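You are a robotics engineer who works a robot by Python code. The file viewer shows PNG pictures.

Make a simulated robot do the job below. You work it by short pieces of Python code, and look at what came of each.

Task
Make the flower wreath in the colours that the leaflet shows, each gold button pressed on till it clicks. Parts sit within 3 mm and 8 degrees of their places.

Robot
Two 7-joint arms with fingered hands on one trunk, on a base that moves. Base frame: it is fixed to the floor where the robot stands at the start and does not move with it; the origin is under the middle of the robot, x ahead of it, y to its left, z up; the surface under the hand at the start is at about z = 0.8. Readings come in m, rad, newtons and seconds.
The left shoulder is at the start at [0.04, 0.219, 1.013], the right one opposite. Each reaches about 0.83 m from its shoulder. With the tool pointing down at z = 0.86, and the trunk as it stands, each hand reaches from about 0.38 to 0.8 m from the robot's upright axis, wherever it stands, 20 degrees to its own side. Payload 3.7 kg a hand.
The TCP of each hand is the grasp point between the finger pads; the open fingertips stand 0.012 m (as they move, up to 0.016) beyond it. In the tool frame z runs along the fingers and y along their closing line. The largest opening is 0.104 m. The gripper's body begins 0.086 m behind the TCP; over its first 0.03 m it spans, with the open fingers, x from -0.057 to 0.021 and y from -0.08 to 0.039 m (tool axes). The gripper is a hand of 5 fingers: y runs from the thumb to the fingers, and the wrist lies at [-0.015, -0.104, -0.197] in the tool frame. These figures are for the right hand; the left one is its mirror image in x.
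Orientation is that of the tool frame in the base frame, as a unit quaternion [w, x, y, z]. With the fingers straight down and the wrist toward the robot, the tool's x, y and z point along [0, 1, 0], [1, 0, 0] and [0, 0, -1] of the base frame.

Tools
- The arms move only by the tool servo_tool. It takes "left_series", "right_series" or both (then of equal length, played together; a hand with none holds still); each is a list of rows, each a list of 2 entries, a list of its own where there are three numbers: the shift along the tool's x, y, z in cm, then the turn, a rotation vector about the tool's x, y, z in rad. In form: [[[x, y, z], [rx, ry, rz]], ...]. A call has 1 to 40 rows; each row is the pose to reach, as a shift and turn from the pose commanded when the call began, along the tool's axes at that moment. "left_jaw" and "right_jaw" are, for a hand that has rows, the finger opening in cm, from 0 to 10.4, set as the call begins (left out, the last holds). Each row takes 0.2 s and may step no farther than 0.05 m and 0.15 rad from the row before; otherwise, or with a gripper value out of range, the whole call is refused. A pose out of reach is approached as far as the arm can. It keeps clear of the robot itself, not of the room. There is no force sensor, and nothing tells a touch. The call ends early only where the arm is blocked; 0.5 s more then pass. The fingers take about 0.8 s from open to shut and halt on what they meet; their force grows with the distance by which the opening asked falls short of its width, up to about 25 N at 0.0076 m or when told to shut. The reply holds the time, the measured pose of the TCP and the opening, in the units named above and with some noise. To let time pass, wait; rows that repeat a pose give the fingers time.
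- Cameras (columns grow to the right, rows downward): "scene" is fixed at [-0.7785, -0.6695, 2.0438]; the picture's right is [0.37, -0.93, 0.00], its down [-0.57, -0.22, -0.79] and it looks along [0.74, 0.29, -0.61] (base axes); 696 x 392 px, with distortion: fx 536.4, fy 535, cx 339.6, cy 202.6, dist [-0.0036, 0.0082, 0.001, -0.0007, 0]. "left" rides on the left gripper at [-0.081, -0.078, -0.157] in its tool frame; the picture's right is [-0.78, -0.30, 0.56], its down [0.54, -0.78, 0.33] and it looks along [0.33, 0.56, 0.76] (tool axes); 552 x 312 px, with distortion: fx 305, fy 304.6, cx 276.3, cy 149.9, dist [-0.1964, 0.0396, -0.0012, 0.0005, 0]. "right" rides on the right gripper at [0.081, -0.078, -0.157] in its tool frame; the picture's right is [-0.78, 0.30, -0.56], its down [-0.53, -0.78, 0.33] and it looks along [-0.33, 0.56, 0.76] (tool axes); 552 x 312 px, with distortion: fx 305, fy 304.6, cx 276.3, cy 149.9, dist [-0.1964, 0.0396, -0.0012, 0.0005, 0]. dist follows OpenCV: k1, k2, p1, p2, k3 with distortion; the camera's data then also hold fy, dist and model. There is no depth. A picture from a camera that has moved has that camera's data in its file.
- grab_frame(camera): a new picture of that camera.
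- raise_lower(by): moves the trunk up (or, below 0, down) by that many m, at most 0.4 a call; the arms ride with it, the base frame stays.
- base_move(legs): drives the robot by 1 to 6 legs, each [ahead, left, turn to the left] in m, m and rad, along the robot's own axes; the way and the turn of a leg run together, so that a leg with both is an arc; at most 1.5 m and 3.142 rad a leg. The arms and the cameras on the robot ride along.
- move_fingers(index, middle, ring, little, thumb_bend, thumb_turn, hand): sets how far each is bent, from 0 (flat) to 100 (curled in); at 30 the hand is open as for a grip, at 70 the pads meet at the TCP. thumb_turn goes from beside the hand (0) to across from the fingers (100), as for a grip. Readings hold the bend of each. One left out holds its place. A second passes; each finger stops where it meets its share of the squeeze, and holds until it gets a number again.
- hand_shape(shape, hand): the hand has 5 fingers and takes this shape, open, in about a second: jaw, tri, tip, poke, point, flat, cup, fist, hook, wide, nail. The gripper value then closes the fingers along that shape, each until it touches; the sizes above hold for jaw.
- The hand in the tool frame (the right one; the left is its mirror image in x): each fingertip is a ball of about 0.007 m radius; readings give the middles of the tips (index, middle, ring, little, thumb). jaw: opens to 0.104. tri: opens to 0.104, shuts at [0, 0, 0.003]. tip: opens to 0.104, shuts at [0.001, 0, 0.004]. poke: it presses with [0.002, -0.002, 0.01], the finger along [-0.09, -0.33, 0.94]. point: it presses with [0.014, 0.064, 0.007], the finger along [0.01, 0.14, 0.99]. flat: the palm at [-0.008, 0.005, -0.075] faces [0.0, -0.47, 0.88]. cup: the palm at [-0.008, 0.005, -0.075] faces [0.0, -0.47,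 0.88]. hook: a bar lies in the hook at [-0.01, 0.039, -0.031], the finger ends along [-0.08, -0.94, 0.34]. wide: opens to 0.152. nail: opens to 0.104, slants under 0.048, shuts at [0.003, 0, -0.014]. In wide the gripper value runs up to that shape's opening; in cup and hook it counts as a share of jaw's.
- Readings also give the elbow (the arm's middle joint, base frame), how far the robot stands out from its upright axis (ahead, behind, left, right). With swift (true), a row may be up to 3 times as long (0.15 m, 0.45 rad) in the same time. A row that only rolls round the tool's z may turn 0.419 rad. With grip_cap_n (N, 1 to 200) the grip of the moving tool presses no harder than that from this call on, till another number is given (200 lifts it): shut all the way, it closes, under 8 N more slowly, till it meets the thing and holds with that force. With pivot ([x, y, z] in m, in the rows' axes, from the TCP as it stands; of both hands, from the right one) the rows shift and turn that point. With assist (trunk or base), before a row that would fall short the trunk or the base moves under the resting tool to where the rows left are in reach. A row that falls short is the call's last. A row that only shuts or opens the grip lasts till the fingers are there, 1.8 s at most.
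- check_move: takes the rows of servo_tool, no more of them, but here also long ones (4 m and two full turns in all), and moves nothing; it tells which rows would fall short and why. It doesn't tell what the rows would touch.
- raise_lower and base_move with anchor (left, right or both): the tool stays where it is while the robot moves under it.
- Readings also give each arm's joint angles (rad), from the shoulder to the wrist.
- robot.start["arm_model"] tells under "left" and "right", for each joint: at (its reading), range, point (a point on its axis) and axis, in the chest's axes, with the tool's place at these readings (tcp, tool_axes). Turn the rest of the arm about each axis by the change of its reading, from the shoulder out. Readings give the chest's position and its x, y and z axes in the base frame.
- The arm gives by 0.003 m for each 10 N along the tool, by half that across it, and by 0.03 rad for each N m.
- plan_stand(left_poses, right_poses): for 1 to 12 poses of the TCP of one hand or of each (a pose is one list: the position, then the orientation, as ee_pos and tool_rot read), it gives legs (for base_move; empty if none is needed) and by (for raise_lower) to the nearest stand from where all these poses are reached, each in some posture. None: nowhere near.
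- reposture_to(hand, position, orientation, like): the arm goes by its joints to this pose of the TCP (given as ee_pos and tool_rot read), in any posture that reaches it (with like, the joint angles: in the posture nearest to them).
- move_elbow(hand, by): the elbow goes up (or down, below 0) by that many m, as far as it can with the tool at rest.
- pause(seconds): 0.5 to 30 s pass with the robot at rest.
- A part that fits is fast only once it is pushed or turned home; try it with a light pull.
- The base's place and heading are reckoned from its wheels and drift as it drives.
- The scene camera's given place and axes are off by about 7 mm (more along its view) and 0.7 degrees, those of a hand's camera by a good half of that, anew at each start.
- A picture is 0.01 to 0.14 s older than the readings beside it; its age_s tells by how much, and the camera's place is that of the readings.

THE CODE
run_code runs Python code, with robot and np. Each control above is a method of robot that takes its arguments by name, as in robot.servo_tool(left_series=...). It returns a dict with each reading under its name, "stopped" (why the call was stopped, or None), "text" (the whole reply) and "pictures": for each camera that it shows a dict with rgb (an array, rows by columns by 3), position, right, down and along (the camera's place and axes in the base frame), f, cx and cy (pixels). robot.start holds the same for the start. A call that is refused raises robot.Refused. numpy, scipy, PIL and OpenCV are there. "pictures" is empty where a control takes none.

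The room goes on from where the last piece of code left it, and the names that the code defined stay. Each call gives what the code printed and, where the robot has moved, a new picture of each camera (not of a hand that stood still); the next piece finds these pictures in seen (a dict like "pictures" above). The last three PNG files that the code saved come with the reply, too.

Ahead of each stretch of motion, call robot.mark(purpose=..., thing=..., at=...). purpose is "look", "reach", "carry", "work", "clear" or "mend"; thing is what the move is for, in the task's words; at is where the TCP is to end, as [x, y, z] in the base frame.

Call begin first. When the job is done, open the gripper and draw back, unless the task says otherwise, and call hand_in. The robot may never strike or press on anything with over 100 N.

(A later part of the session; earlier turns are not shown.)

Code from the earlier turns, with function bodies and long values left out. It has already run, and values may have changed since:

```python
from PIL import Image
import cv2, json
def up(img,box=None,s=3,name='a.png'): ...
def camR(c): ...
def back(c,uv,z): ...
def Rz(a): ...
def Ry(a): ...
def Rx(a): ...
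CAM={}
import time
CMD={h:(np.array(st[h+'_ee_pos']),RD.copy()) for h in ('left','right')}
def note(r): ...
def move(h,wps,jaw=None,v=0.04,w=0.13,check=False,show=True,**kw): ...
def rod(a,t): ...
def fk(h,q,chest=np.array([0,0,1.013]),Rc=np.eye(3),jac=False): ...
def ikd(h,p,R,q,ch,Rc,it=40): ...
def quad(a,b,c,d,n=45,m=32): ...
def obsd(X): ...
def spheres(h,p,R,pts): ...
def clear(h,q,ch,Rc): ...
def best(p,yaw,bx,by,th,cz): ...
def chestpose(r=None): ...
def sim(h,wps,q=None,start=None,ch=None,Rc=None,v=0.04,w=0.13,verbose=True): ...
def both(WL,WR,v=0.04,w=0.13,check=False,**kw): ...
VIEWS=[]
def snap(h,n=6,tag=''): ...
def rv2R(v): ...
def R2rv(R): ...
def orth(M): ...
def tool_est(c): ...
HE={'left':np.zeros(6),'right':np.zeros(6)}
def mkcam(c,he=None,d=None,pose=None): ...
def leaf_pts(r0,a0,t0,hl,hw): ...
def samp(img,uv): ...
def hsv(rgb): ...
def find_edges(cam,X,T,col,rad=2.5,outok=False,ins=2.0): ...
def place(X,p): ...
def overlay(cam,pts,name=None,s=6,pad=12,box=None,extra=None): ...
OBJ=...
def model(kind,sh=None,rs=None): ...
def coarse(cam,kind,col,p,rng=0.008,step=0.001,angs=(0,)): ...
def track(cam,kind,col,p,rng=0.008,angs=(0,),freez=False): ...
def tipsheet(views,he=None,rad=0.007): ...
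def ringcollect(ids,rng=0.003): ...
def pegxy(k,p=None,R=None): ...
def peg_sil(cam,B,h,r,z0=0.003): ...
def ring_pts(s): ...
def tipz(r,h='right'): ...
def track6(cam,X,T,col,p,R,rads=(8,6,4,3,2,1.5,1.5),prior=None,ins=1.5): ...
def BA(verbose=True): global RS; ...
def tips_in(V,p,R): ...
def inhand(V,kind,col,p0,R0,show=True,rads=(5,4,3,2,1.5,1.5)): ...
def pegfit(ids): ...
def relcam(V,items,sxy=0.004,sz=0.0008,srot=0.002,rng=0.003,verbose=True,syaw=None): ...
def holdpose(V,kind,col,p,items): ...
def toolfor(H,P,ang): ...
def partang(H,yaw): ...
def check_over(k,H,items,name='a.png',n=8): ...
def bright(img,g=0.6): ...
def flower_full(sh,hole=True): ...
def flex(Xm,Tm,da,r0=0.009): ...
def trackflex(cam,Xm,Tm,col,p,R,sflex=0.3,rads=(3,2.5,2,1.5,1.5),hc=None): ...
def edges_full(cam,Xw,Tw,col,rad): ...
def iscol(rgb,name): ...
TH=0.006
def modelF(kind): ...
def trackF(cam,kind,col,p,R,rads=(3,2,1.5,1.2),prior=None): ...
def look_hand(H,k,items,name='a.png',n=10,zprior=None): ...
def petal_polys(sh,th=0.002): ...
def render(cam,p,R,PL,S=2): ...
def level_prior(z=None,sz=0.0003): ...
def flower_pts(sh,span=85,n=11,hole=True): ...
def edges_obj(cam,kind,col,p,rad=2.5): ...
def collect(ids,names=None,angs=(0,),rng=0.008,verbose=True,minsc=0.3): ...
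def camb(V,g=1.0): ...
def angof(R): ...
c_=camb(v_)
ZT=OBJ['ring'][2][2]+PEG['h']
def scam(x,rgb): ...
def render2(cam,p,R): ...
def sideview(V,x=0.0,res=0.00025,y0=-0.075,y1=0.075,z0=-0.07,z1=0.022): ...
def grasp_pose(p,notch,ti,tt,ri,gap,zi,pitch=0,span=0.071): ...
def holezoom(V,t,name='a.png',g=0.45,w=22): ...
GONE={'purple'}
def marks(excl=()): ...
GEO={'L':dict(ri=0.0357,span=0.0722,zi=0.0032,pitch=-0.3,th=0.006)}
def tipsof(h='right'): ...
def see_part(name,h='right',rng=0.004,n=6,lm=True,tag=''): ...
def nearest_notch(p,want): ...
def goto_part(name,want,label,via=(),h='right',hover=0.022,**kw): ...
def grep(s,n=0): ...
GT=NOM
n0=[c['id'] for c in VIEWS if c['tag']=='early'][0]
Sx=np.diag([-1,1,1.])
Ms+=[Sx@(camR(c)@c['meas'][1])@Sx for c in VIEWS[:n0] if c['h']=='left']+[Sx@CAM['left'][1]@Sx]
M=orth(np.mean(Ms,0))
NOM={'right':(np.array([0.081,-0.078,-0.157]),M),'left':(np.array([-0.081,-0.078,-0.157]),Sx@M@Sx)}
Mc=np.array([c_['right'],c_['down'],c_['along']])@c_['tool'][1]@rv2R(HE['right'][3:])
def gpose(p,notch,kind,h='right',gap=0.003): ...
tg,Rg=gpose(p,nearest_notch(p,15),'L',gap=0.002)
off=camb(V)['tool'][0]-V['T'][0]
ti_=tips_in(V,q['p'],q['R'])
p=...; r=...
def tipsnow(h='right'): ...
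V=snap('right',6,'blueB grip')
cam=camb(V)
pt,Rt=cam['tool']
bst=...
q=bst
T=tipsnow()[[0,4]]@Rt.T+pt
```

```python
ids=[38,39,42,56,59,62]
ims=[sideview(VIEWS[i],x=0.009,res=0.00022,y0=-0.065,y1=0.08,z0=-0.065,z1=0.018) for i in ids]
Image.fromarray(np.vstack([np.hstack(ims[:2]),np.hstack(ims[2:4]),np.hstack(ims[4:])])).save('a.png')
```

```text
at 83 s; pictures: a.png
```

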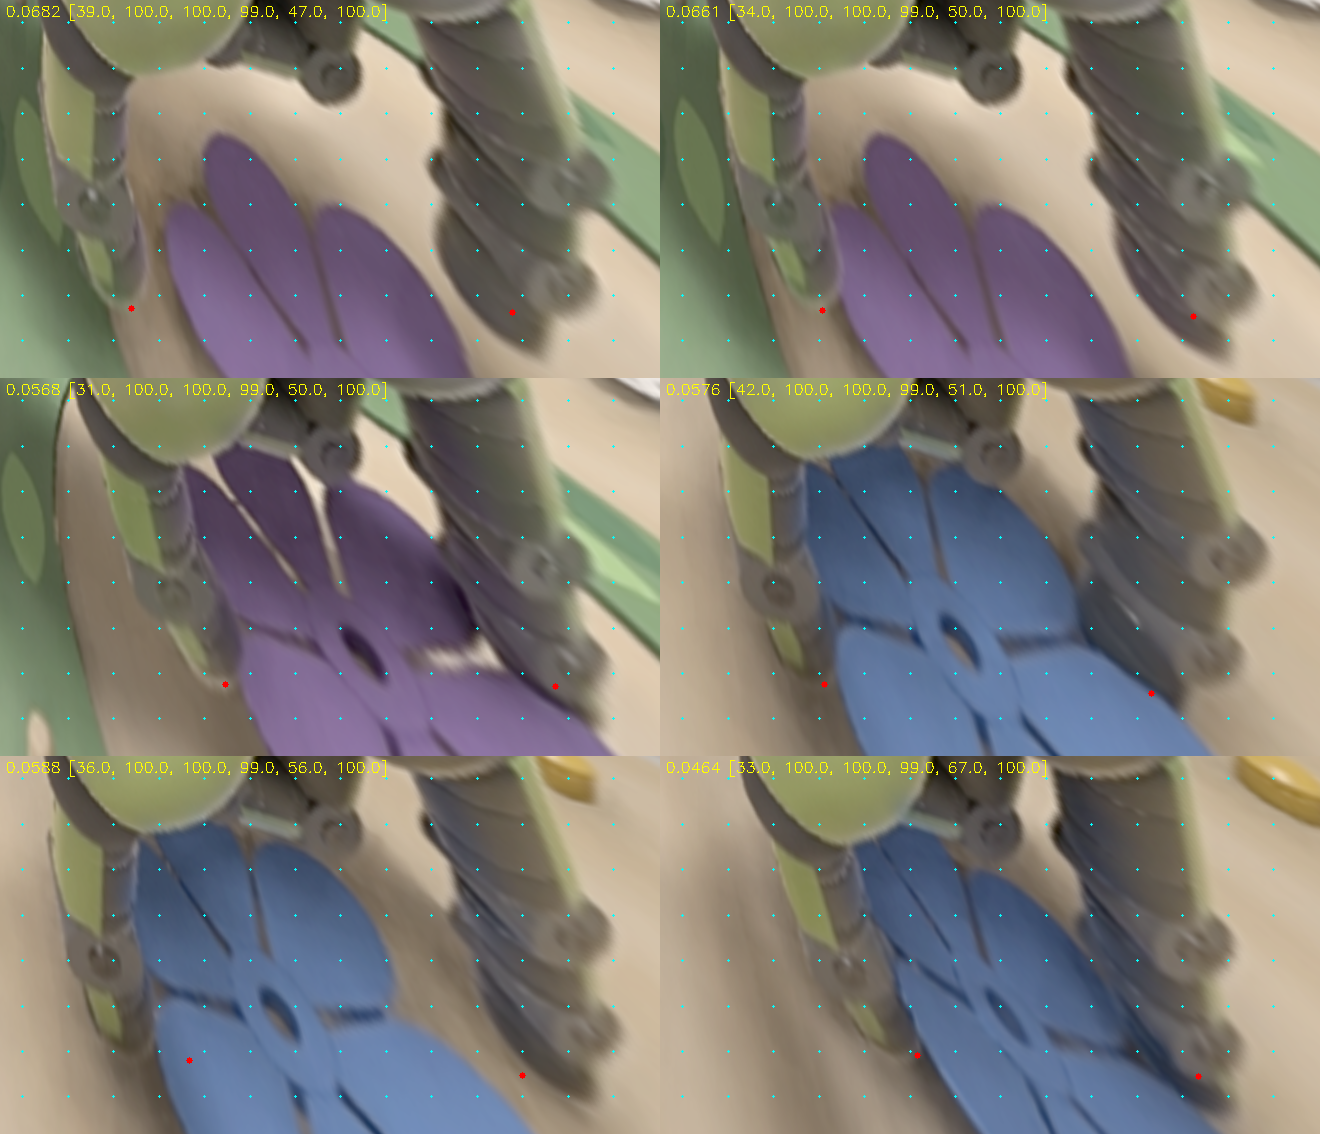

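```python
robot.mark(purpose='mend',thing='large blue flower',at=CMD['right'][0].tolist())
r=note(robot.move_fingers(hand='right',index=30,thumb_bend=48)); print(r['time_s'],r['right_bend'],r['right_fingertips'][0],r['right_fingertips'][4])
time.sleep(0.5)
print(tipsnow()[[0,4]].round(4))
OBJ['blueB'][2][:2]=[0.684,-0.211]
V,q=see_part('blueB',rng=0.007)
print(tipsnow()[[0,4]].round(4))
up(bright(V['rgb'],0.7),(180,70,420,290),4,'a.png')
```

```text
84.0 [34.0, 100.0, 100.0, 99.0, 46.0, 100.0] [0.0061, 0.0525, 0.0046] [0.0001, -0.036, 0.0029]
[[ 0.0058  0.0515  0.0046]
 [ 0.0004 -0.0364  0.0031]]
   blueB [ 0.6921 -0.2094  0.8149] -8.9 rms 0.6 38 d [ 0.2  0.4 -0.4 -0.4  0.9 -0. ] tips [(0.0273, 26.1, 0.0022), (0.0614, 23.8, 0.0033)]
[[ 0.0058  0.0515  0.0046]
 [ 0.0004 -0.0364  0.0031]]
at 84 s; pictures: scene, right, a.png
```

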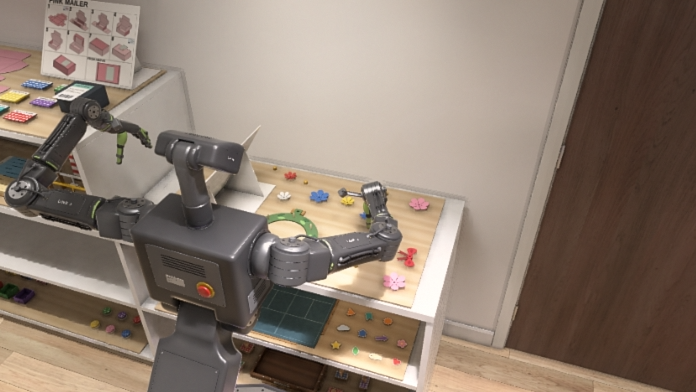

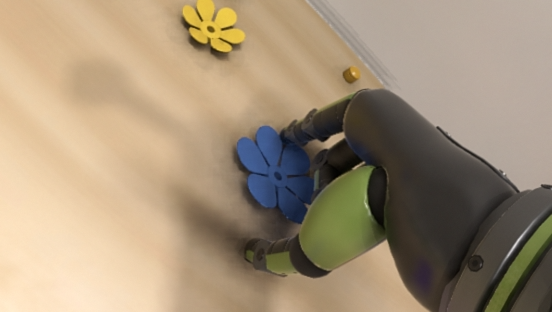

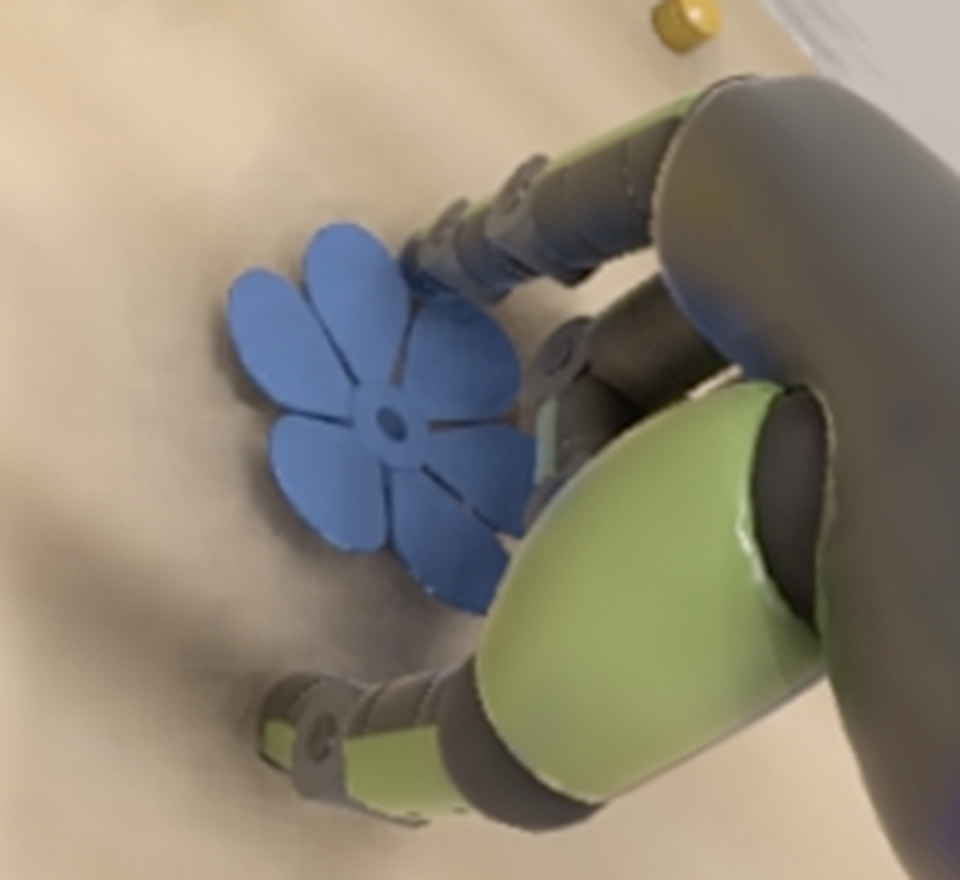

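```python
p,R=CMD['right']; tg=p+R[:,1]*0.012+[0,0,0.004]
robot.mark(purpose='mend',thing='large blue flower',at=tg.tolist())
r=move('right',[(p+R[:,1]*0.003+[0,0,0.006],R),(tg,R)])
r=note(robot.move_fingers(hand='right',index=41,thumb_bend=47)); print(r['time_s'],r['right_bend'],r['right_fingertips'][0],r['right_fingertips'][4])
OBJ['blueB'][2]=np.array([0.684,-0.211,0.8149,np.radians(-14)])
V,q=see_part('blueB',rng=0.007)
print(tipsnow()[[0,4]].round(4))
up(bright(V['rgb'],0.7),(180,70,420,290),4,'a.png')
```

```text
t 84.9 stopped None base [-0.0015, 0.001, 0.003] chest [0.0015, 0.0015, 1.162]
  right [ 0.6801 -0.2142  0.8252] err mm [ 0.7  1.4 -0.2] rot err [-0.003 -0.001  0.005] w 0.0744 elbow [0.3089, -0.3578, 1.0647] q [1.201, 0.517, -1.314, 0.986, 1.066, -0.82, 0.33]
85.7 [33.0, 100.0, 100.0, 99.0, 45.0, 100.0] [0.0066, 0.0525, 0.0046] [-0.0001, -0.0379, 0.0042]
   blueB [ 0.6827 -0.2109  0.8149] -14.4 rms 0.25 103 d [-0.   0.8 -0.3 -0.4  0.6  0.1] tips [(0.0487, 30.0, 0.0068), (0.0419, 30.7, 0.0067)]
[[ 0.0061  0.0528  0.0046]
 [ 0.0001 -0.0372  0.0032]]
at 86 s; pictures: scene, right, a.png
```

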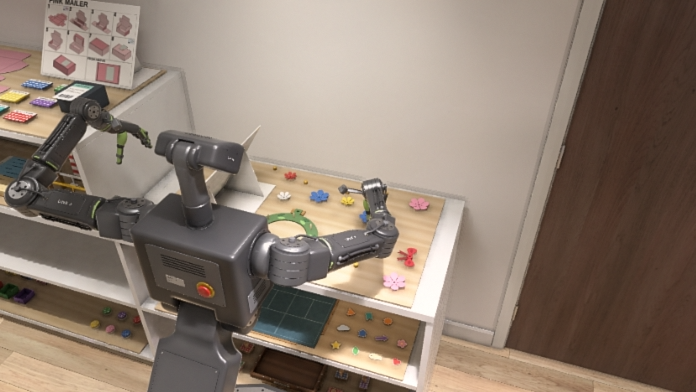

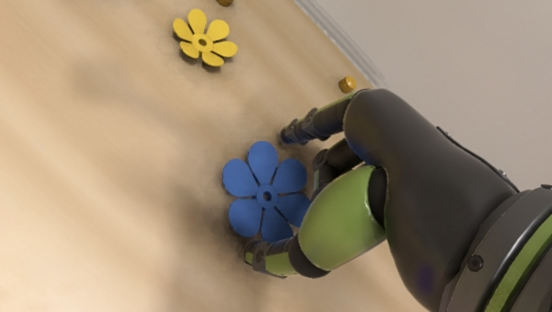

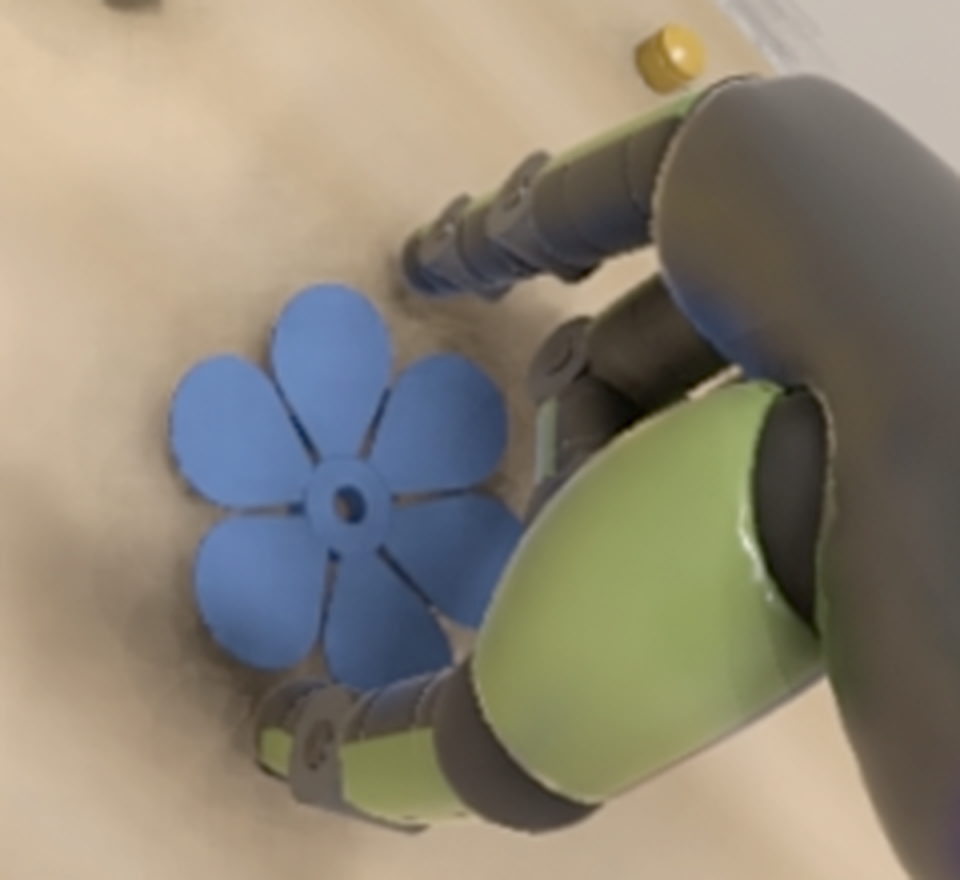

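```python
GT['L']=(np.array([0.0058,0.0447,0.0038]),np.array([0.0003,-0.0275,0.0025])); GEO['L'].update(zi=0.0040,pitch=-0.3)
def see_held(kind,col,p0,R0,items,h='right',tag='held',n=6,rads=(5,3,2,1.5,1.2),name='a.png'):
    V=snap(h,n,tag); (pt,Rt),d=relcam(V,items,verbose=False); cam=camb(V)
    q=trackF(cam,kind,col,p0,R0,rads=rads)
    if q is None: print('lost'); up(bright(V['rgb'],0.7),(180,70,420,290),4,name); return V,None
    q['pt']=Rt.T@(q['p']-pt); q['Rt']=Rt.T@q['R']; q['tool']=(pt,Rt)
    tp=tipsnow(h)[[0,4]]; T=(tp@Rt.T+pt-q['p'])@q['R']
    print('  at',q['p'].round(4),'axis',q['R'][:,2].round(3),'ang',round(angof(q['R']),1),'rms',round(q['rms'],2),q['ok'].sum(),'in tool',q['pt'].round(4),'\n  tips',tp.round(4).tolist(),'r,z',np.c_[np.hypot(T[:,0],T[:,1]),T[:,2]].round(4).tolist())
    if name: overlay(camb(V,0.7),modelF(kind)[0]@q['R'].T+q['p'],name,4,box=(190,90,390,280) if h=='right' else (162,90,362,280))
    return V,q
p=OBJ['blueB'][2]; tg,Rg=gpose(p,nearest_notch(p,15),'L',gap=0)
off=camb(V)['tool'][0]-V['T'][0]; off[2]=0
robot.mark(purpose='reach',thing='large blue flower',at=tg.tolist())
r=move('right',[(tg-off,Rg)],grip_cap_n=3)
r=note(robot.move_fingers(hand='right',index=43,thumb_bend=57)); print(r['time_s'],r['right_bend'],r['right_fingertips'][0],r['right_fingertips'][4])
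V,q=see_held('L','blue',p[:3],Rz(np.degrees(p[3])),marks(['blueB']))
```

```text
t 86.4 stopped None base [-0.0015, 0.001, 0.003] chest [0.0011, 0.0011, 1.162]
  right [ 0.6753 -0.2162  0.8222] err mm [ 0.9  0.3 -0.3] rot err [-0.002 -0.002 -0.001] w 0.0768 elbow [0.3035, -0.3663, 1.0637] q [1.19, 0.538, -1.318, 1.026, 1.04, -0.826, 0.37]
87.5 [32.0, 100.0, 100.0, 99.0, 47.0, 100.0] [0.0055, 0.0567, 0.0036] [0.0002, -0.0276, 0.0029]
  at [ 0.6829 -0.2106  0.8152] axis [0.008 0.004 1.   ] ang -14.9 rms 0.24 101 in tool [0.0028 0.009  0.0073] 
  tips [[0.0057, 0.0557, 0.0038], [-0.0001, -0.028, 0.0033]] r,z [[0.0468, 0.0042], [0.0372, 0.0035]]
at 88 s; pictures: scene, right, a.png
```

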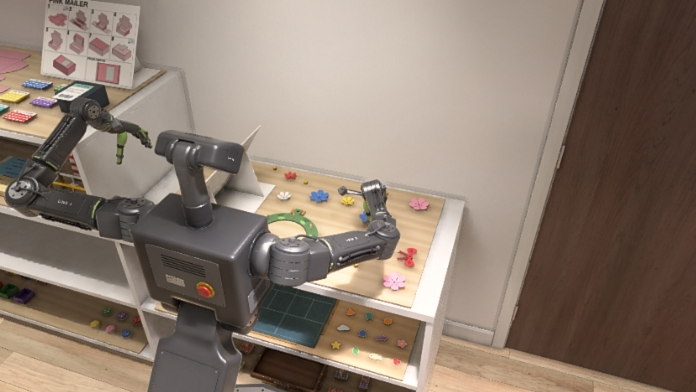

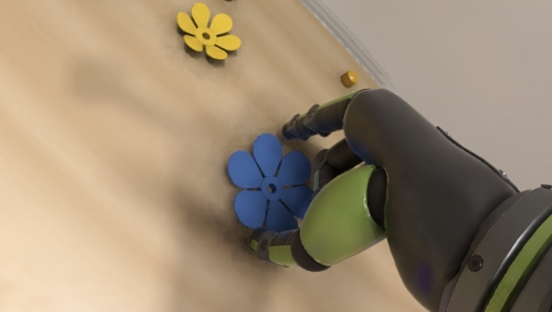

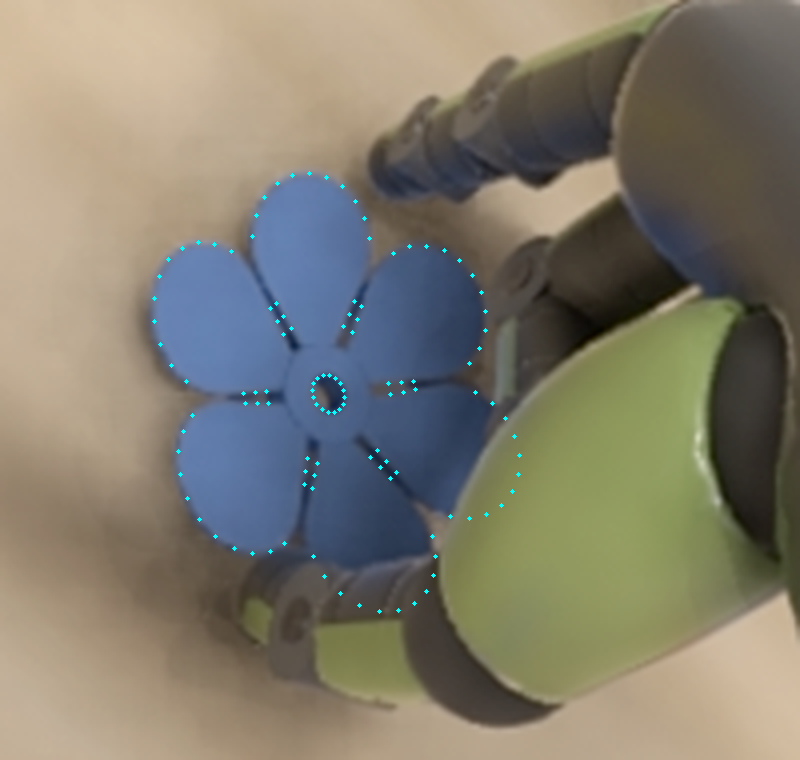

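```python
for i in range(3):
    r=note(robot.pause(seconds=1.0)); print(r['time_s'],r['right_bend'],r['right_fingertips'][0],r['right_fingertips'][4])
    V,q=see_held('L','blue',q['p'],q['R'],marks(['blueB']))
    if abs(q['R'][2,2])<0.995 or r['right_fingertips'][0][1]<0.0455: break
```

```text
88.6 [30.0, 100.0, 100.0, 99.0, 47.0, 100.0] [0.0062, 0.0581, 0.0028] [0.0002, -0.0276, 0.0029]
  at [ 0.6832 -0.2104  0.8153] axis [0.009 0.004 1.   ] ang -14.8 rms 0.25 97 in tool [0.003  0.0093 0.0072] 
  tips [[0.0061, 0.0589, 0.0028], [-0.0001, -0.028, 0.0033]] r,z [[0.0496, 0.005], [0.0375, 0.0033]]
89.6 [30.0, 100.0, 100.0, 99.0, 47.0, 100.0] [0.006, 0.0591, 0.0028] [-0.001, -0.0289, 0.0024]
  at [ 0.6831 -0.2105  0.8154] axis [0.01  0.005 1.   ] ang -14.7 rms 0.23 99 in tool [0.003  0.0093 0.0071] 
  tips [[0.0061, 0.0589, 0.0018], [-0.0011, -0.0282, 0.0033]] r,z [[0.0496, 0.0061], [0.0377, 0.0033]]
90.6 [30.0, 100.0, 100.0, 99.0, 47.0, 100.0] [0.006, 0.0591, 0.0028] [-0.001, -0.0289, 0.0024]
  at [ 0.6831 -0.2104  0.8154] axis [0.01  0.003 1.   ] ang -14.7 rms 0.21 99 in tool [0.003  0.0092 0.0071] 
  tips [[0.0061, 0.0589, 0.0018], [-0.0011, -0.0282, 0.0033]] r,z [[0.0497, 0.006], [0.0377, 0.0032]]
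at 91 s; pictures: scene, a.png
```

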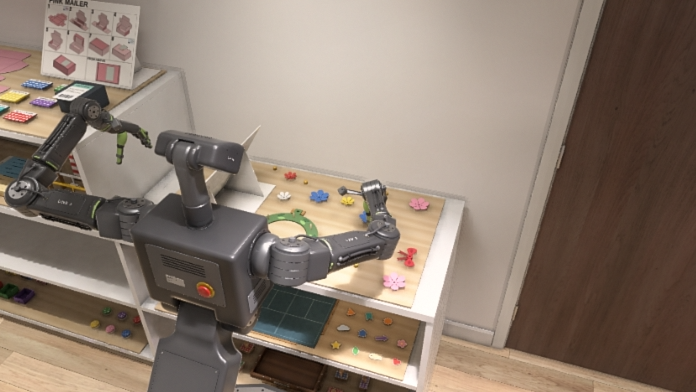

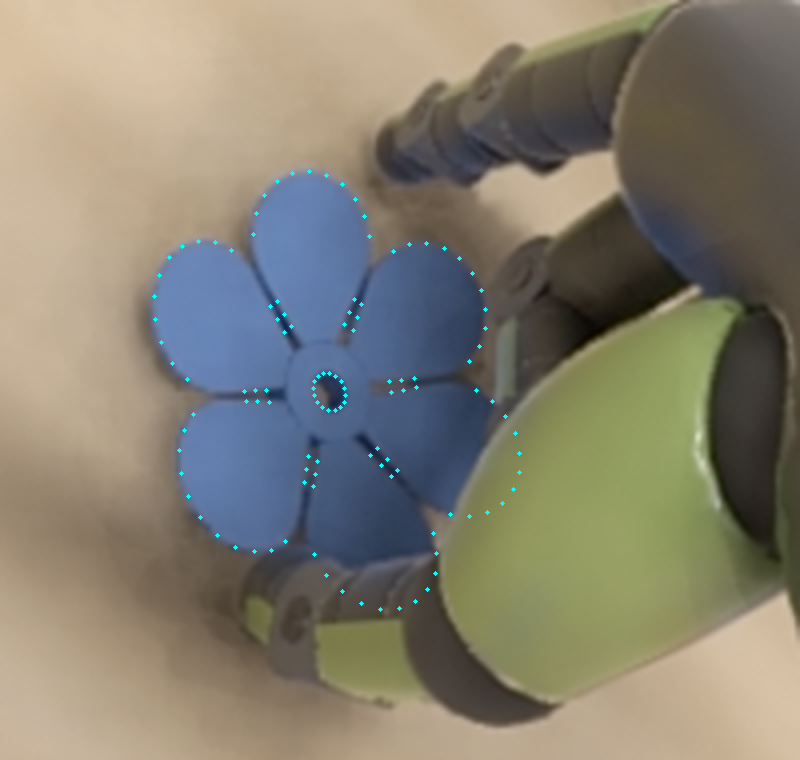

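```python
ids=[37,38,39,40,41,42,48,49,50,51,53,55,56,59,60,62]+[c['id'] for c in VIEWS[63:]]
ims=[]
for i in ids:
    im=sideview(VIEWS[i],x=0.0135,res=0.00028,y0=0.015,y1=0.078,z0=-0.075,z1=0.012); cv2.putText(im,'%d t%s'%(i,VIEWS[i]['r']['time_s']),(5,34),0,0.5,(255,0,0),2); ims.append(im)
while len(ims)%8: ims.append(0*ims[0])
Image.fromarray(np.vstack([np.hstack(ims[i:i+8]) for i in range(0,len(ims),8)])).save('a.png')
```

```text
at 91 s; pictures: a.png
```

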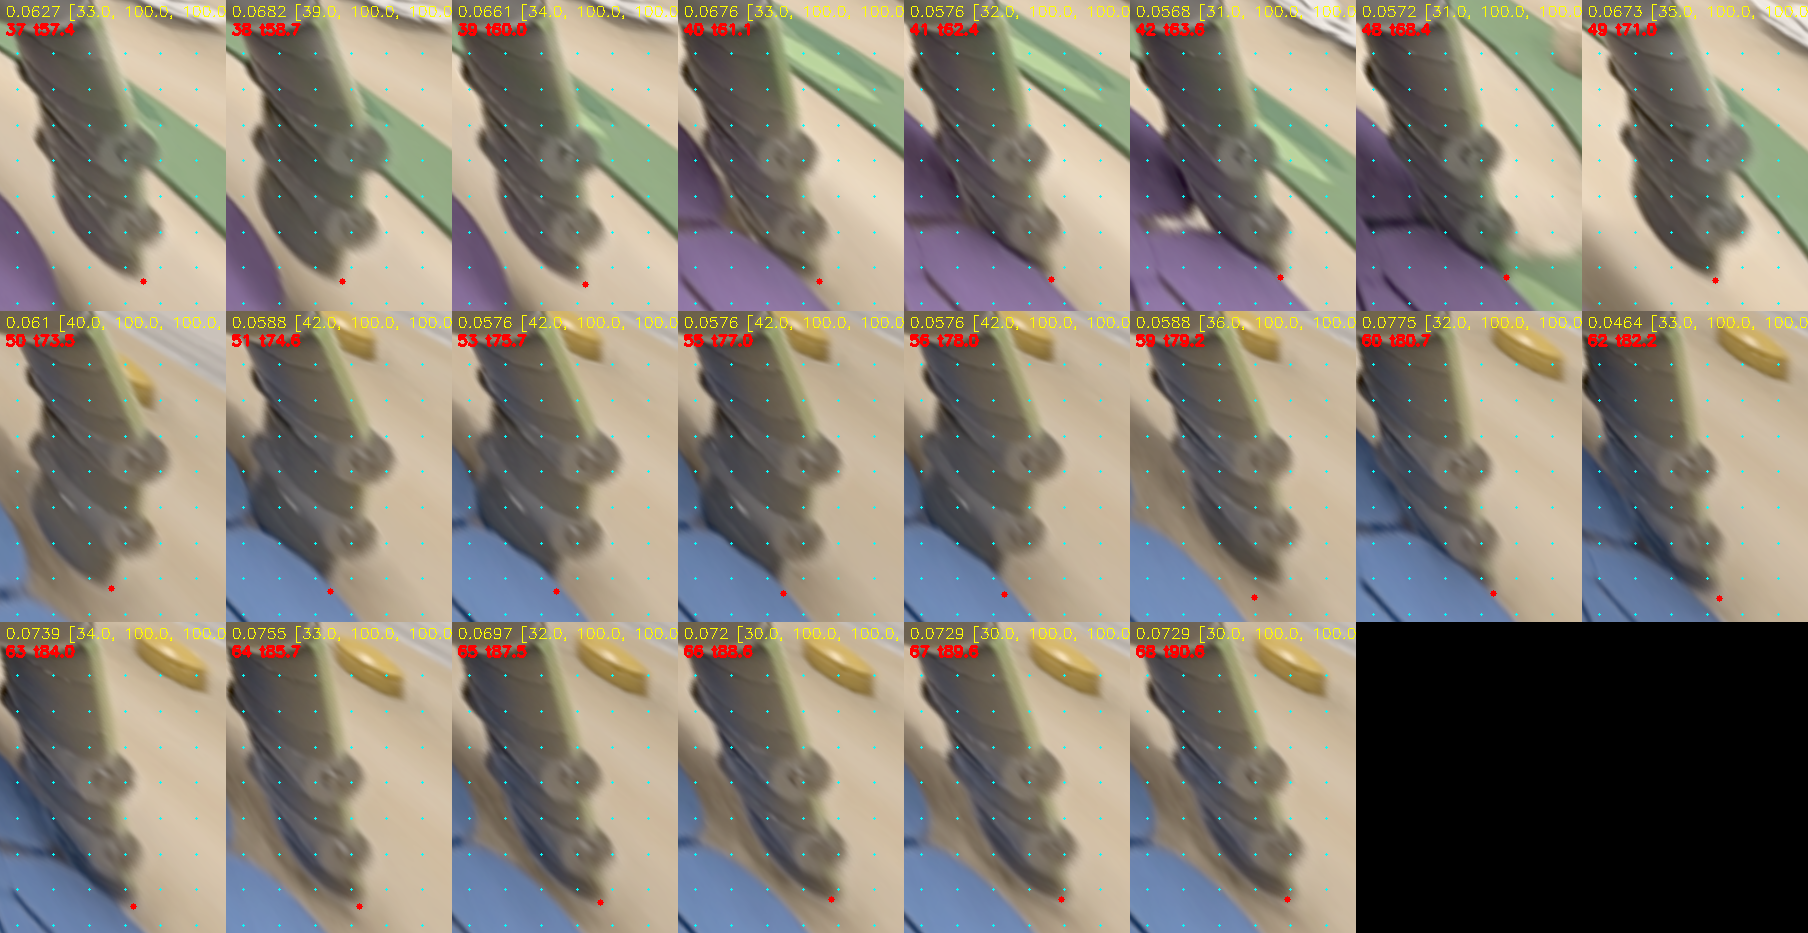

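```python
p_,R_=CMD['right']
r=move('right',[(p_,R_)],grip_cap_n=5); print(r['right_bend'],r['right_fingertips'][0],r['right_fingertips'][4])
r=note(robot.move_fingers(hand='right',index=43)); print(r['time_s'],r['right_bend'],r['right_fingertips'][0],r['right_fingertips'][4])
time.sleep(1.5)
V,q=see_held('L','blue',q['p'],q['R'],marks(['blueB']))
Image.fromarray(sideview(V,x=0.0135,res=0.00022,y0=-0.065,y1=0.08,z0=-0.065,z1=0.018)).save('b.png')
```

```text
t 90.8 stopped None base [-0.0015, 0.001, 0.003] chest [0.0012, 0.0013, 1.162]
  right [ 0.6755 -0.2158  0.8223] err mm [ 1.1  0.7 -0.2] rot err [-0.003 -0.001 -0.002] w 0.0729 elbow [0.3035, -0.3663, 1.0637] q [1.192, 0.538, -1.318, 1.026, 1.04, -0.826, 0.368]
[30.0, 100.0, 100.0, 99.0, 47.0, 100.0] [0.006, 0.0591, 0.0028] [-0.001, -0.0289, 0.0024]
91.7 [30.0, 100.0, 100.0, 99.0, 47.0, 100.0] [0.006, 0.0591, 0.0028] [-0.001, -0.0289, 0.0024]
  at [ 0.6832 -0.2105  0.8153] axis [0.009 0.006 1.   ] ang -14.7 rms 0.24 99 in tool [0.0029 0.0094 0.0072] 
  tips [[0.0061, 0.0589, 0.0018], [-0.0011, -0.0282, 0.0033]] r,z [[0.0496, 0.0062], [0.0378, 0.0034]]
at 92 s; pictures: scene, a.png, b.png
```

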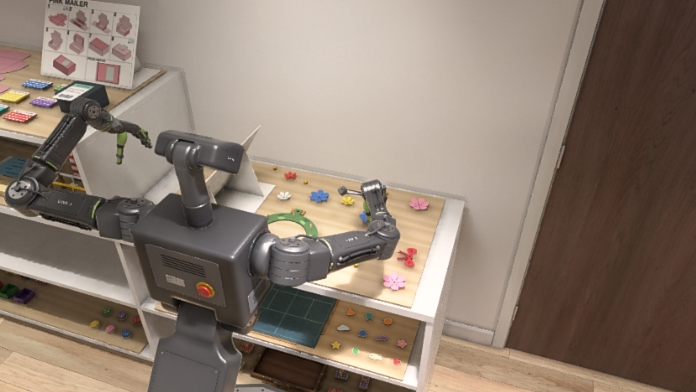

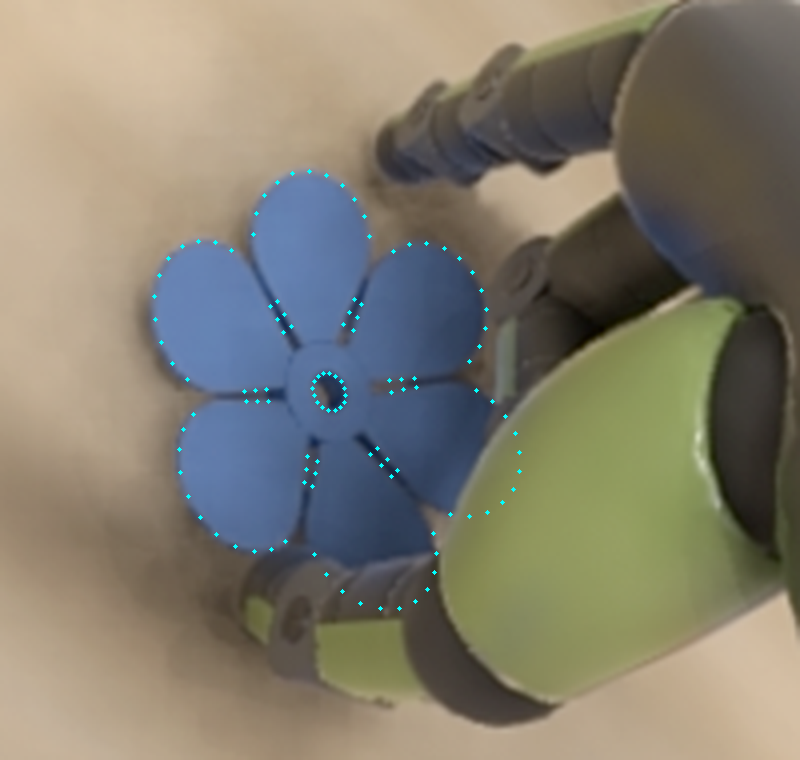

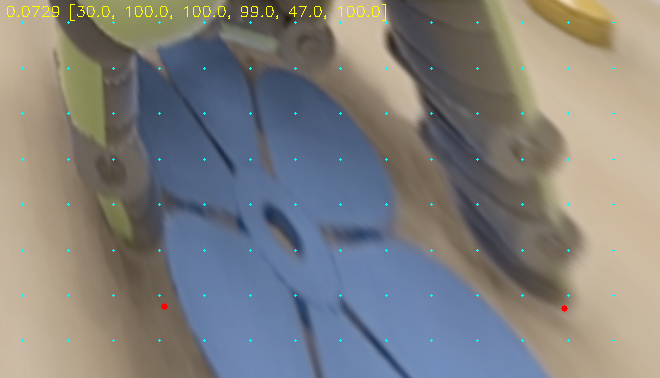

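```python
r=note(robot.move_fingers(hand='right',thumb_bend=48)); print(r['time_s'],r['right_bend'],r['right_fingertips'][0],r['right_fingertips'][4])
p_,R_=CMD['right']
r=move('right',[(p_+R_[:,1]*0.003,R_)],grip_cap_n=20); print(r['right_bend'],r['right_fingertips'][0],r['right_fingertips'][4])
r=note(robot.move_fingers(hand='right',index=43)); print(r['time_s'],r['right_bend'],r['right_fingertips'][0],r['right_fingertips'][4])
time.sleep(1.0)
V,q=see_held('L','blue',q['p'],q['R'],marks(['blueB']))
Image.fromarray(sideview(V,x=0.0135,res=0.00022,y0=-0.065,y1=0.08,z0=-0.065,z1=0.018)).save('b.png')
```

```text
92.6 [30.0, 100.0, 100.0, 99.0, 45.0, 100.0] [0.006, 0.0591, 0.0028] [0.0002, -0.0359, 0.0027]
t 93.3 stopped None base [-0.0015, 0.001, 0.003] chest [0.0013, 0.0014, 1.162]
  right [ 0.6783 -0.2158  0.8223] err mm [ 0.9  0.1 -0.2] rot err [-0.003 -0.001 -0.002] w 0.0766 elbow [0.3044, -0.3619, 1.0653] q [1.194, 0.524, -1.314, 0.998, 1.051, -0.82, 0.351]
[33.0, 100.0, 100.0, 99.0, 45.0, 99.0] [0.0062, 0.055, 0.0034] [0.0002, -0.0359, 0.0027]
94.3 [42.0, 100.0, 100.0, 99.0, 45.0, 100.0] [0.006, 0.0432, 0.0052] [0.0002, -0.0359, 0.0027]
  at [ 0.6834 -0.2105  0.815 ] axis [ 0.005 -0.     1.   ] ang -14.7 rms 0.26 103 in tool [0.0033 0.0058 0.0071] 
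  tips [[0.0057, 0.0425, 0.0047], [-0.0001, -0.0361, 0.0033]] r,z [[0.0368, 0.0027], [0.042, 0.0034]]
at 94 s; pictures: scene, right, a.png, b.png
```

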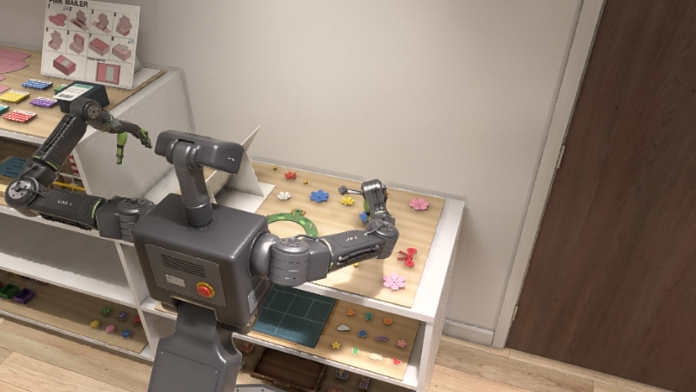

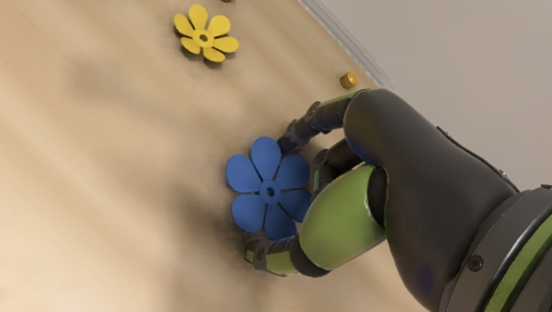

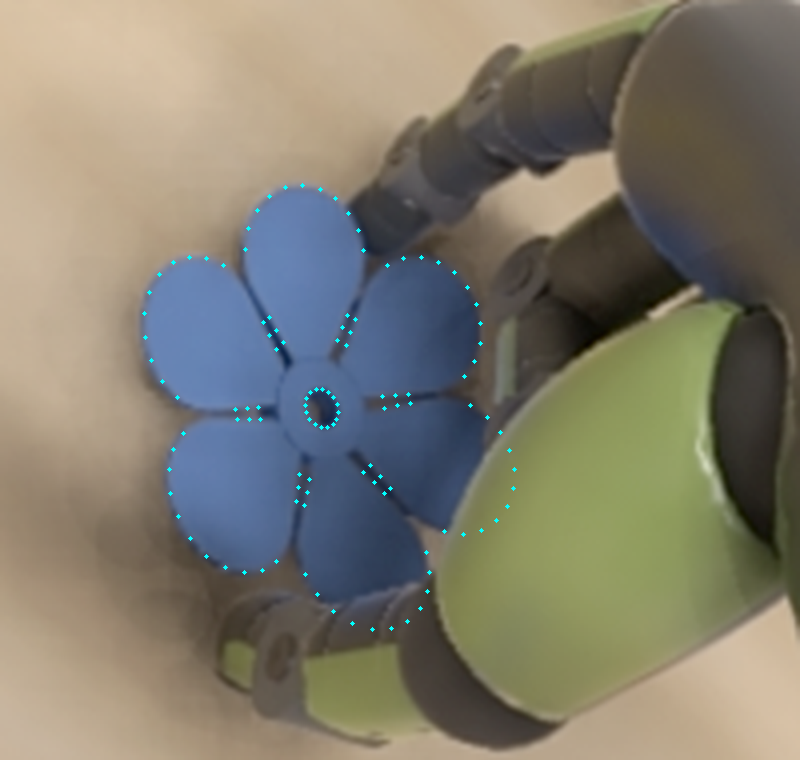

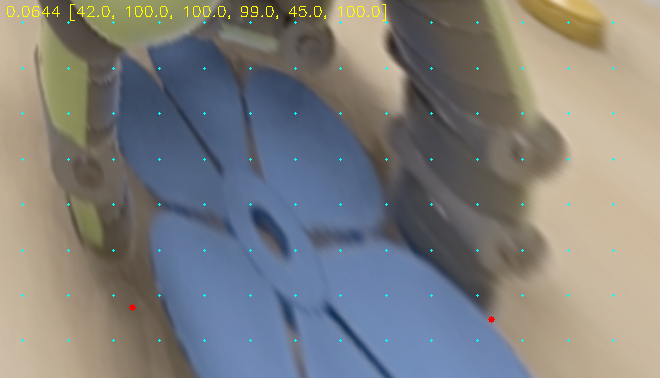

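```python
p_,R_=CMD['right']
r=move('right',[(p_+[0,0,0.001],R_)],grip_cap_n=3); print(r['right_bend'],r['right_fingertips'][0],r['right_fingertips'][4])
r=note(robot.move_fingers(hand='right',thumb_bend=57)); print(r['time_s'],r['right_bend'],r['right_fingertips'][0],r['right_fingertips'][4])
time.sleep(1.0)
V,q=see_held('L','blue',q['p'],q['R'],marks(['blueB']))
```

```text
t 94.8 stopped None base [-0.0015, 0.001, 0.003] chest [0.0012, 0.0013, 1.162]
  right [ 0.6796 -0.2162  0.8242] err mm [ 2.2 -0.3  0.7] rot err [-0.003 -0.001 -0.002] w 0.0655 elbow [0.3053, -0.36, 1.0625] q [1.196, 0.524, -1.314, 0.995, 1.052, -0.822, 0.347]
[42.0, 100.0, 100.0, 99.0, 45.0, 100.0] [0.0056, 0.0444, 0.0057] [0.0003, -0.0366, 0.0026]
95.7 [41.0, 100.0, 100.0, 99.0, 48.0, 100.0] [0.0056, 0.0439, 0.0037] [-0.0006, -0.0287, 0.0028]
  at [ 0.6853 -0.2107  0.8159] axis [0.004 0.002 1.   ] ang -14.0 rms 0.24 96 in tool [0.0033 0.0079 0.0077] 
  tips [[0.0065, 0.0437, 0.0037], [-0.0015, -0.0292, 0.0033]] r,z [[0.0359, 0.0043], [0.0375, 0.004]]
at 96 s; pictures: scene, right, a.png
```

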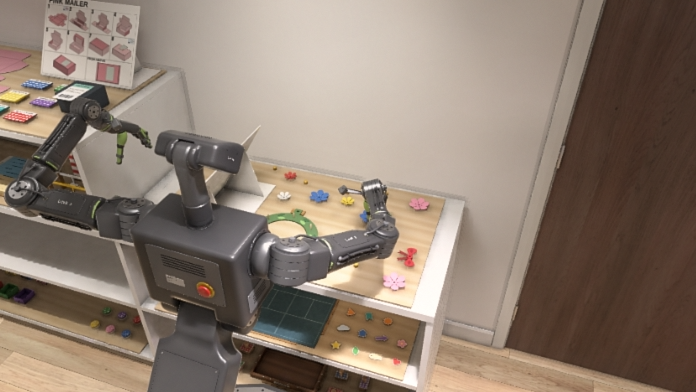

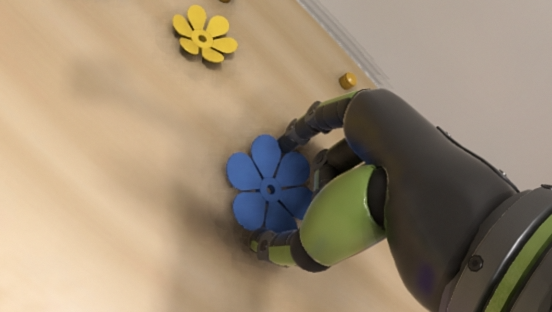

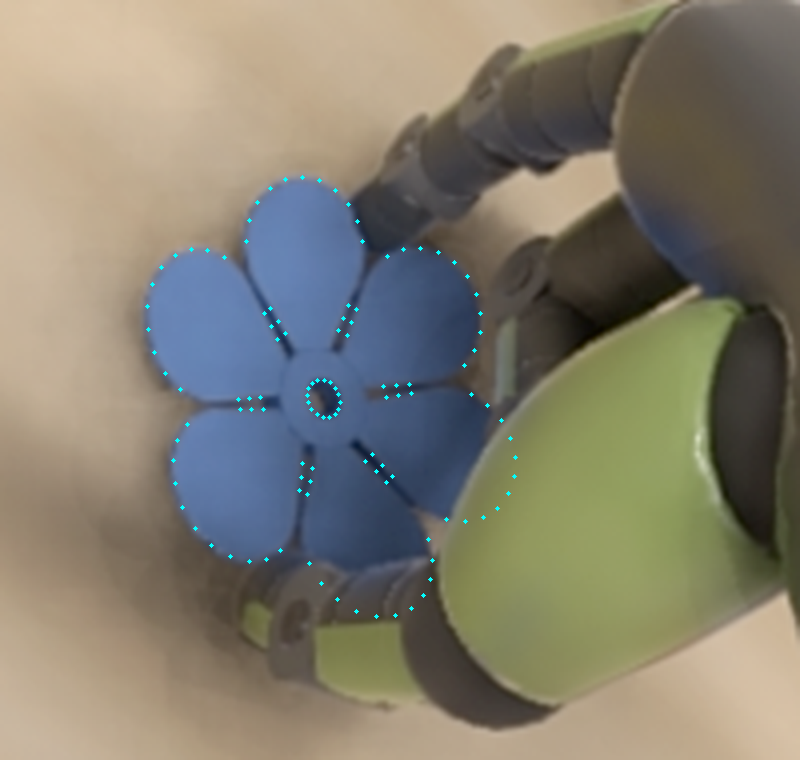

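```python
HOLD=dict(pt=q['pt'],Rt=q['Rt'],kind='L',col='blue'); GONE=list(GONE)+['blueB'] if not isinstance(GONE,set) else GONE|{'blueB'}
print(GONE,ZT,TH,pegxy(4))
k=4; ang=partang(HOLD,27); P=np.r_[pegxy(k)[:2],ZT+TH+0.004]; tg,Rg=toolfor(HOLD,P,ang); print(tg,ang)
p_,R_=CMD['right']
W=[(p_+[0,0,0.012],R_,0.008),(p_+[-0.01,0.005,0.04],R_,0.02),(tg+[0.02,-0.015,0.02],Rg,0.045),(tg+[0,0,0.012],Rg,0.02),(tg,Rg,0.008)]
sim('right',W)
robot.mark(purpose='carry',thing='large blue flower',at=tg.tolist())
r=move('right',W[:2])
pt,Rt=CMD['right']; V,q=see_held('L','blue',pt+Rt@HOLD['pt'],Rt@HOLD['Rt'],marks(),name=None)
if q is not None and np.linalg.norm(q['pt']-HOLD['pt'])<0.003 and q['R'][2,2]>0.995:
    HOLD.update(pt=q['pt'],Rt=q['Rt']); tg,Rg=toolfor(HOLD,P,ang)
    r=move('right',[(tg+[0.02,-0.015,0.02],Rg,0.045),(tg+[0,0,0.012],Rg,0.02),(tg,Rg,0.008)])
    V,t=look_hand(HOLD,k,['ring','on3'])
```

```text
{'blueB', 'purple'} 0.8383489631368527 0.006 [ 0.38524882 -0.0087885   0.81774896]
[ 0.37967885 -0.01534776  0.85594404] 2.1914764296786196
right err 0.0001 {'leaf': 0.206, 'wall': 0.186, 'box': 0.595, 'body': 0.096, 'table': 0.112, 'cam': 0.059} q [ 1.07  0.56 -1.48  2.21  0.53 -1.4   1.15] elbow [ 0.285 -0.37   1.03 ]
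t 97.1 stopped None base [-0.0015, 0.001, 0.003] chest [0.001, 0.0012, 1.162]
  right [ 0.6676 -0.2097  0.8638] err mm [0.2 1.2 0.3] rot err [-0.005 -0.002 -0.001] w 0.0578 elbow [0.3018, -0.3756, 1.0797] q [1.239, 0.579, -1.297, 1.14, 1.028, -0.923, 0.422]
lost
Traceback (most recent call last):
  File "code105", line 9, in <module>
    pt,Rt=CMD['right']; V,q=see_held('L','blue',pt+Rt@HOLD['pt'],Rt@HOLD['Rt'],marks(),name=None)
                            ~~~~~~~~^^^^^^^^^^^^^^^^^^^^^^^^^^^^^^^^^^^^^^^^^^^^^^^^^^^^^^^^^^^^^
  File "code99", line 5, in see_held
    if q is None: print('lost'); up(bright(V['rgb'],0.7),(180,70,420,290),4,name); return V,None
                                 ~~^^^^^^^^^^^^^^^^^^^^^^^^^^^^^^^^^^^^^^^^^^^^^^
  File "code1", line 11, in up
    im=im.resize((int(im.width*s),int(im.height*s)),Image.LANCZOS); im.save(name)
                                                                    ~~~~~~~^^^^^^
ValueError: unknown file extension:
at 97 s; pictures: scene, right
```

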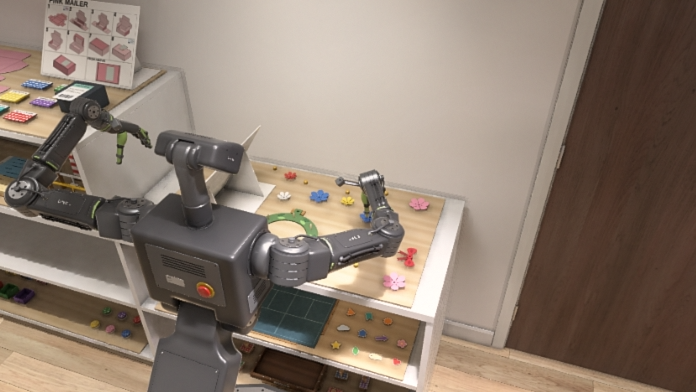

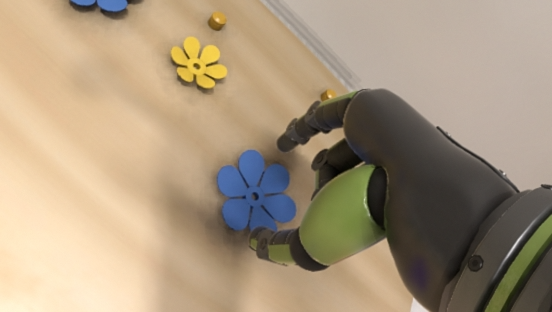

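```python
GONE=GONE-{'blueB'}
def see_held(kind,col,p0,R0,items,h='right',tag='held',n=6,rads=(5,3,2,1.5,1.2),name='a.png'):
    V=snap(h,n,tag); (pt,Rt),d=relcam(V,items,verbose=False); cam=camb(V); box=(190,90,390,280) if h=='right' else (162,90,362,280)
    q=trackF(cam,kind,col,p0,R0,rads=rads)
    if q is None: print('lost'); up(bright(V['rgb'],0.7),box,4,'a.png'); return V,None
    q['pt']=Rt.T@(q['p']-pt); q['Rt']=Rt.T@q['R']; q['tool']=(pt,Rt)
    tp=tipsnow(h)[[0,4]]; T=(tp@Rt.T+pt-q['p'])@q['R']
    print('  at',q['p'].round(4),'axis',q['R'][:,2].round(3),'ang',round(angof(q['R']),1),'rms',round(q['rms'],2),q['ok'].sum(),'in tool',q['pt'].round(4),'\n  tips',tp.round(4).tolist(),'r,z',np.c_[np.hypot(T[:,0],T[:,1]),T[:,2]].round(4).tolist())
    if name: overlay(camb(V,0.7),modelF(kind)[0]@q['R'].T+q['p'],name,4,box=box)
    return V,q
print(r['right_bend'],r['right_fingertips'][0],r['right_fingertips'][4])
OBJ['blueB'][2]=np.array([0.685,-0.2107,0.8149,np.radians(-14)])
V,q=see_part('blueB',rng=0.006); p=OBJ['blueB'][2]
GT['L']=(np.array([0.0058,0.0437,0.0042]),np.array([-0.0005,-0.029,0.0028]))
tg,Rg=gpose(p,nearest_notch(p,15),'L',gap=0.002); off=camb(V)['tool'][0]-V['T'][0]; off[2]=0
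robot.mark(purpose='mend',thing='large blue flower',at=tg.tolist())
r=note(robot.move_fingers(hand='right',thumb_bend=47)); print(r['time_s'],r['right_bend'],r['right_fingertips'][0],r['right_fingertips'][4])
r=move('right',[(tg-off+[0,0,0.018],Rg,0.025),(tg-off,Rg,0.009)]); print(r['right_bend'],r['right_fingertips'][0],r['right_fingertips'][4])
V,q=see_held('L','blue',p[:3],Rz(np.degrees(p[3])),marks(['blueB']))
```

```text
[41.0, 100.0, 100.0, 99.0, 48.0, 100.0] [0.0069, 0.0457, 0.0038] [0.0002, -0.0282, 0.0035]
   blueB [ 0.6863 -0.2114  0.8149] -14.5 rms 0.21 109 d [ 0.3  0.5 -0.3 -0.3  0.7  0. ] tips [(0.03, 49.2, 0.0453), (0.0467, 19.3, 0.0453)]
98.1 [41.0, 100.0, 100.0, 99.0, 45.0, 100.0] [0.0069, 0.0457, 0.0038] [0.0004, -0.0357, 0.0042]
t 99.3 stopped None base [-0.0015, 0.001, 0.003] chest [0.0013, 0.0013, 1.162]
  right [ 0.6815 -0.2156  0.8203] err mm [ 1.1 -0.1 -2.6] rot err [-0.006  0.002  0.004] w 0.0678 elbow [0.309, -0.3577, 1.0609] q [1.187, 0.508, -1.292, 0.977, 1.035, -0.829, 0.346]
[41.0, 100.0, 100.0, 99.0, 47.0, 100.0] [0.0069, 0.0457, 0.0038] [-0.0001, -0.0381, 0.0035]
  at [ 0.6861 -0.2111  0.815 ] axis [0.003 0.    1.   ] ang -14.6 rms 0.25 103 in tool [0.0024 0.0058 0.0064] 
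  tips [[0.0064, 0.0455, 0.0041], [0.0004, -0.038, 0.0027]] r,z [[0.0398, 0.0025], [0.0439, 0.0035]]
at 99 s; pictures: scene, right, a.png
```

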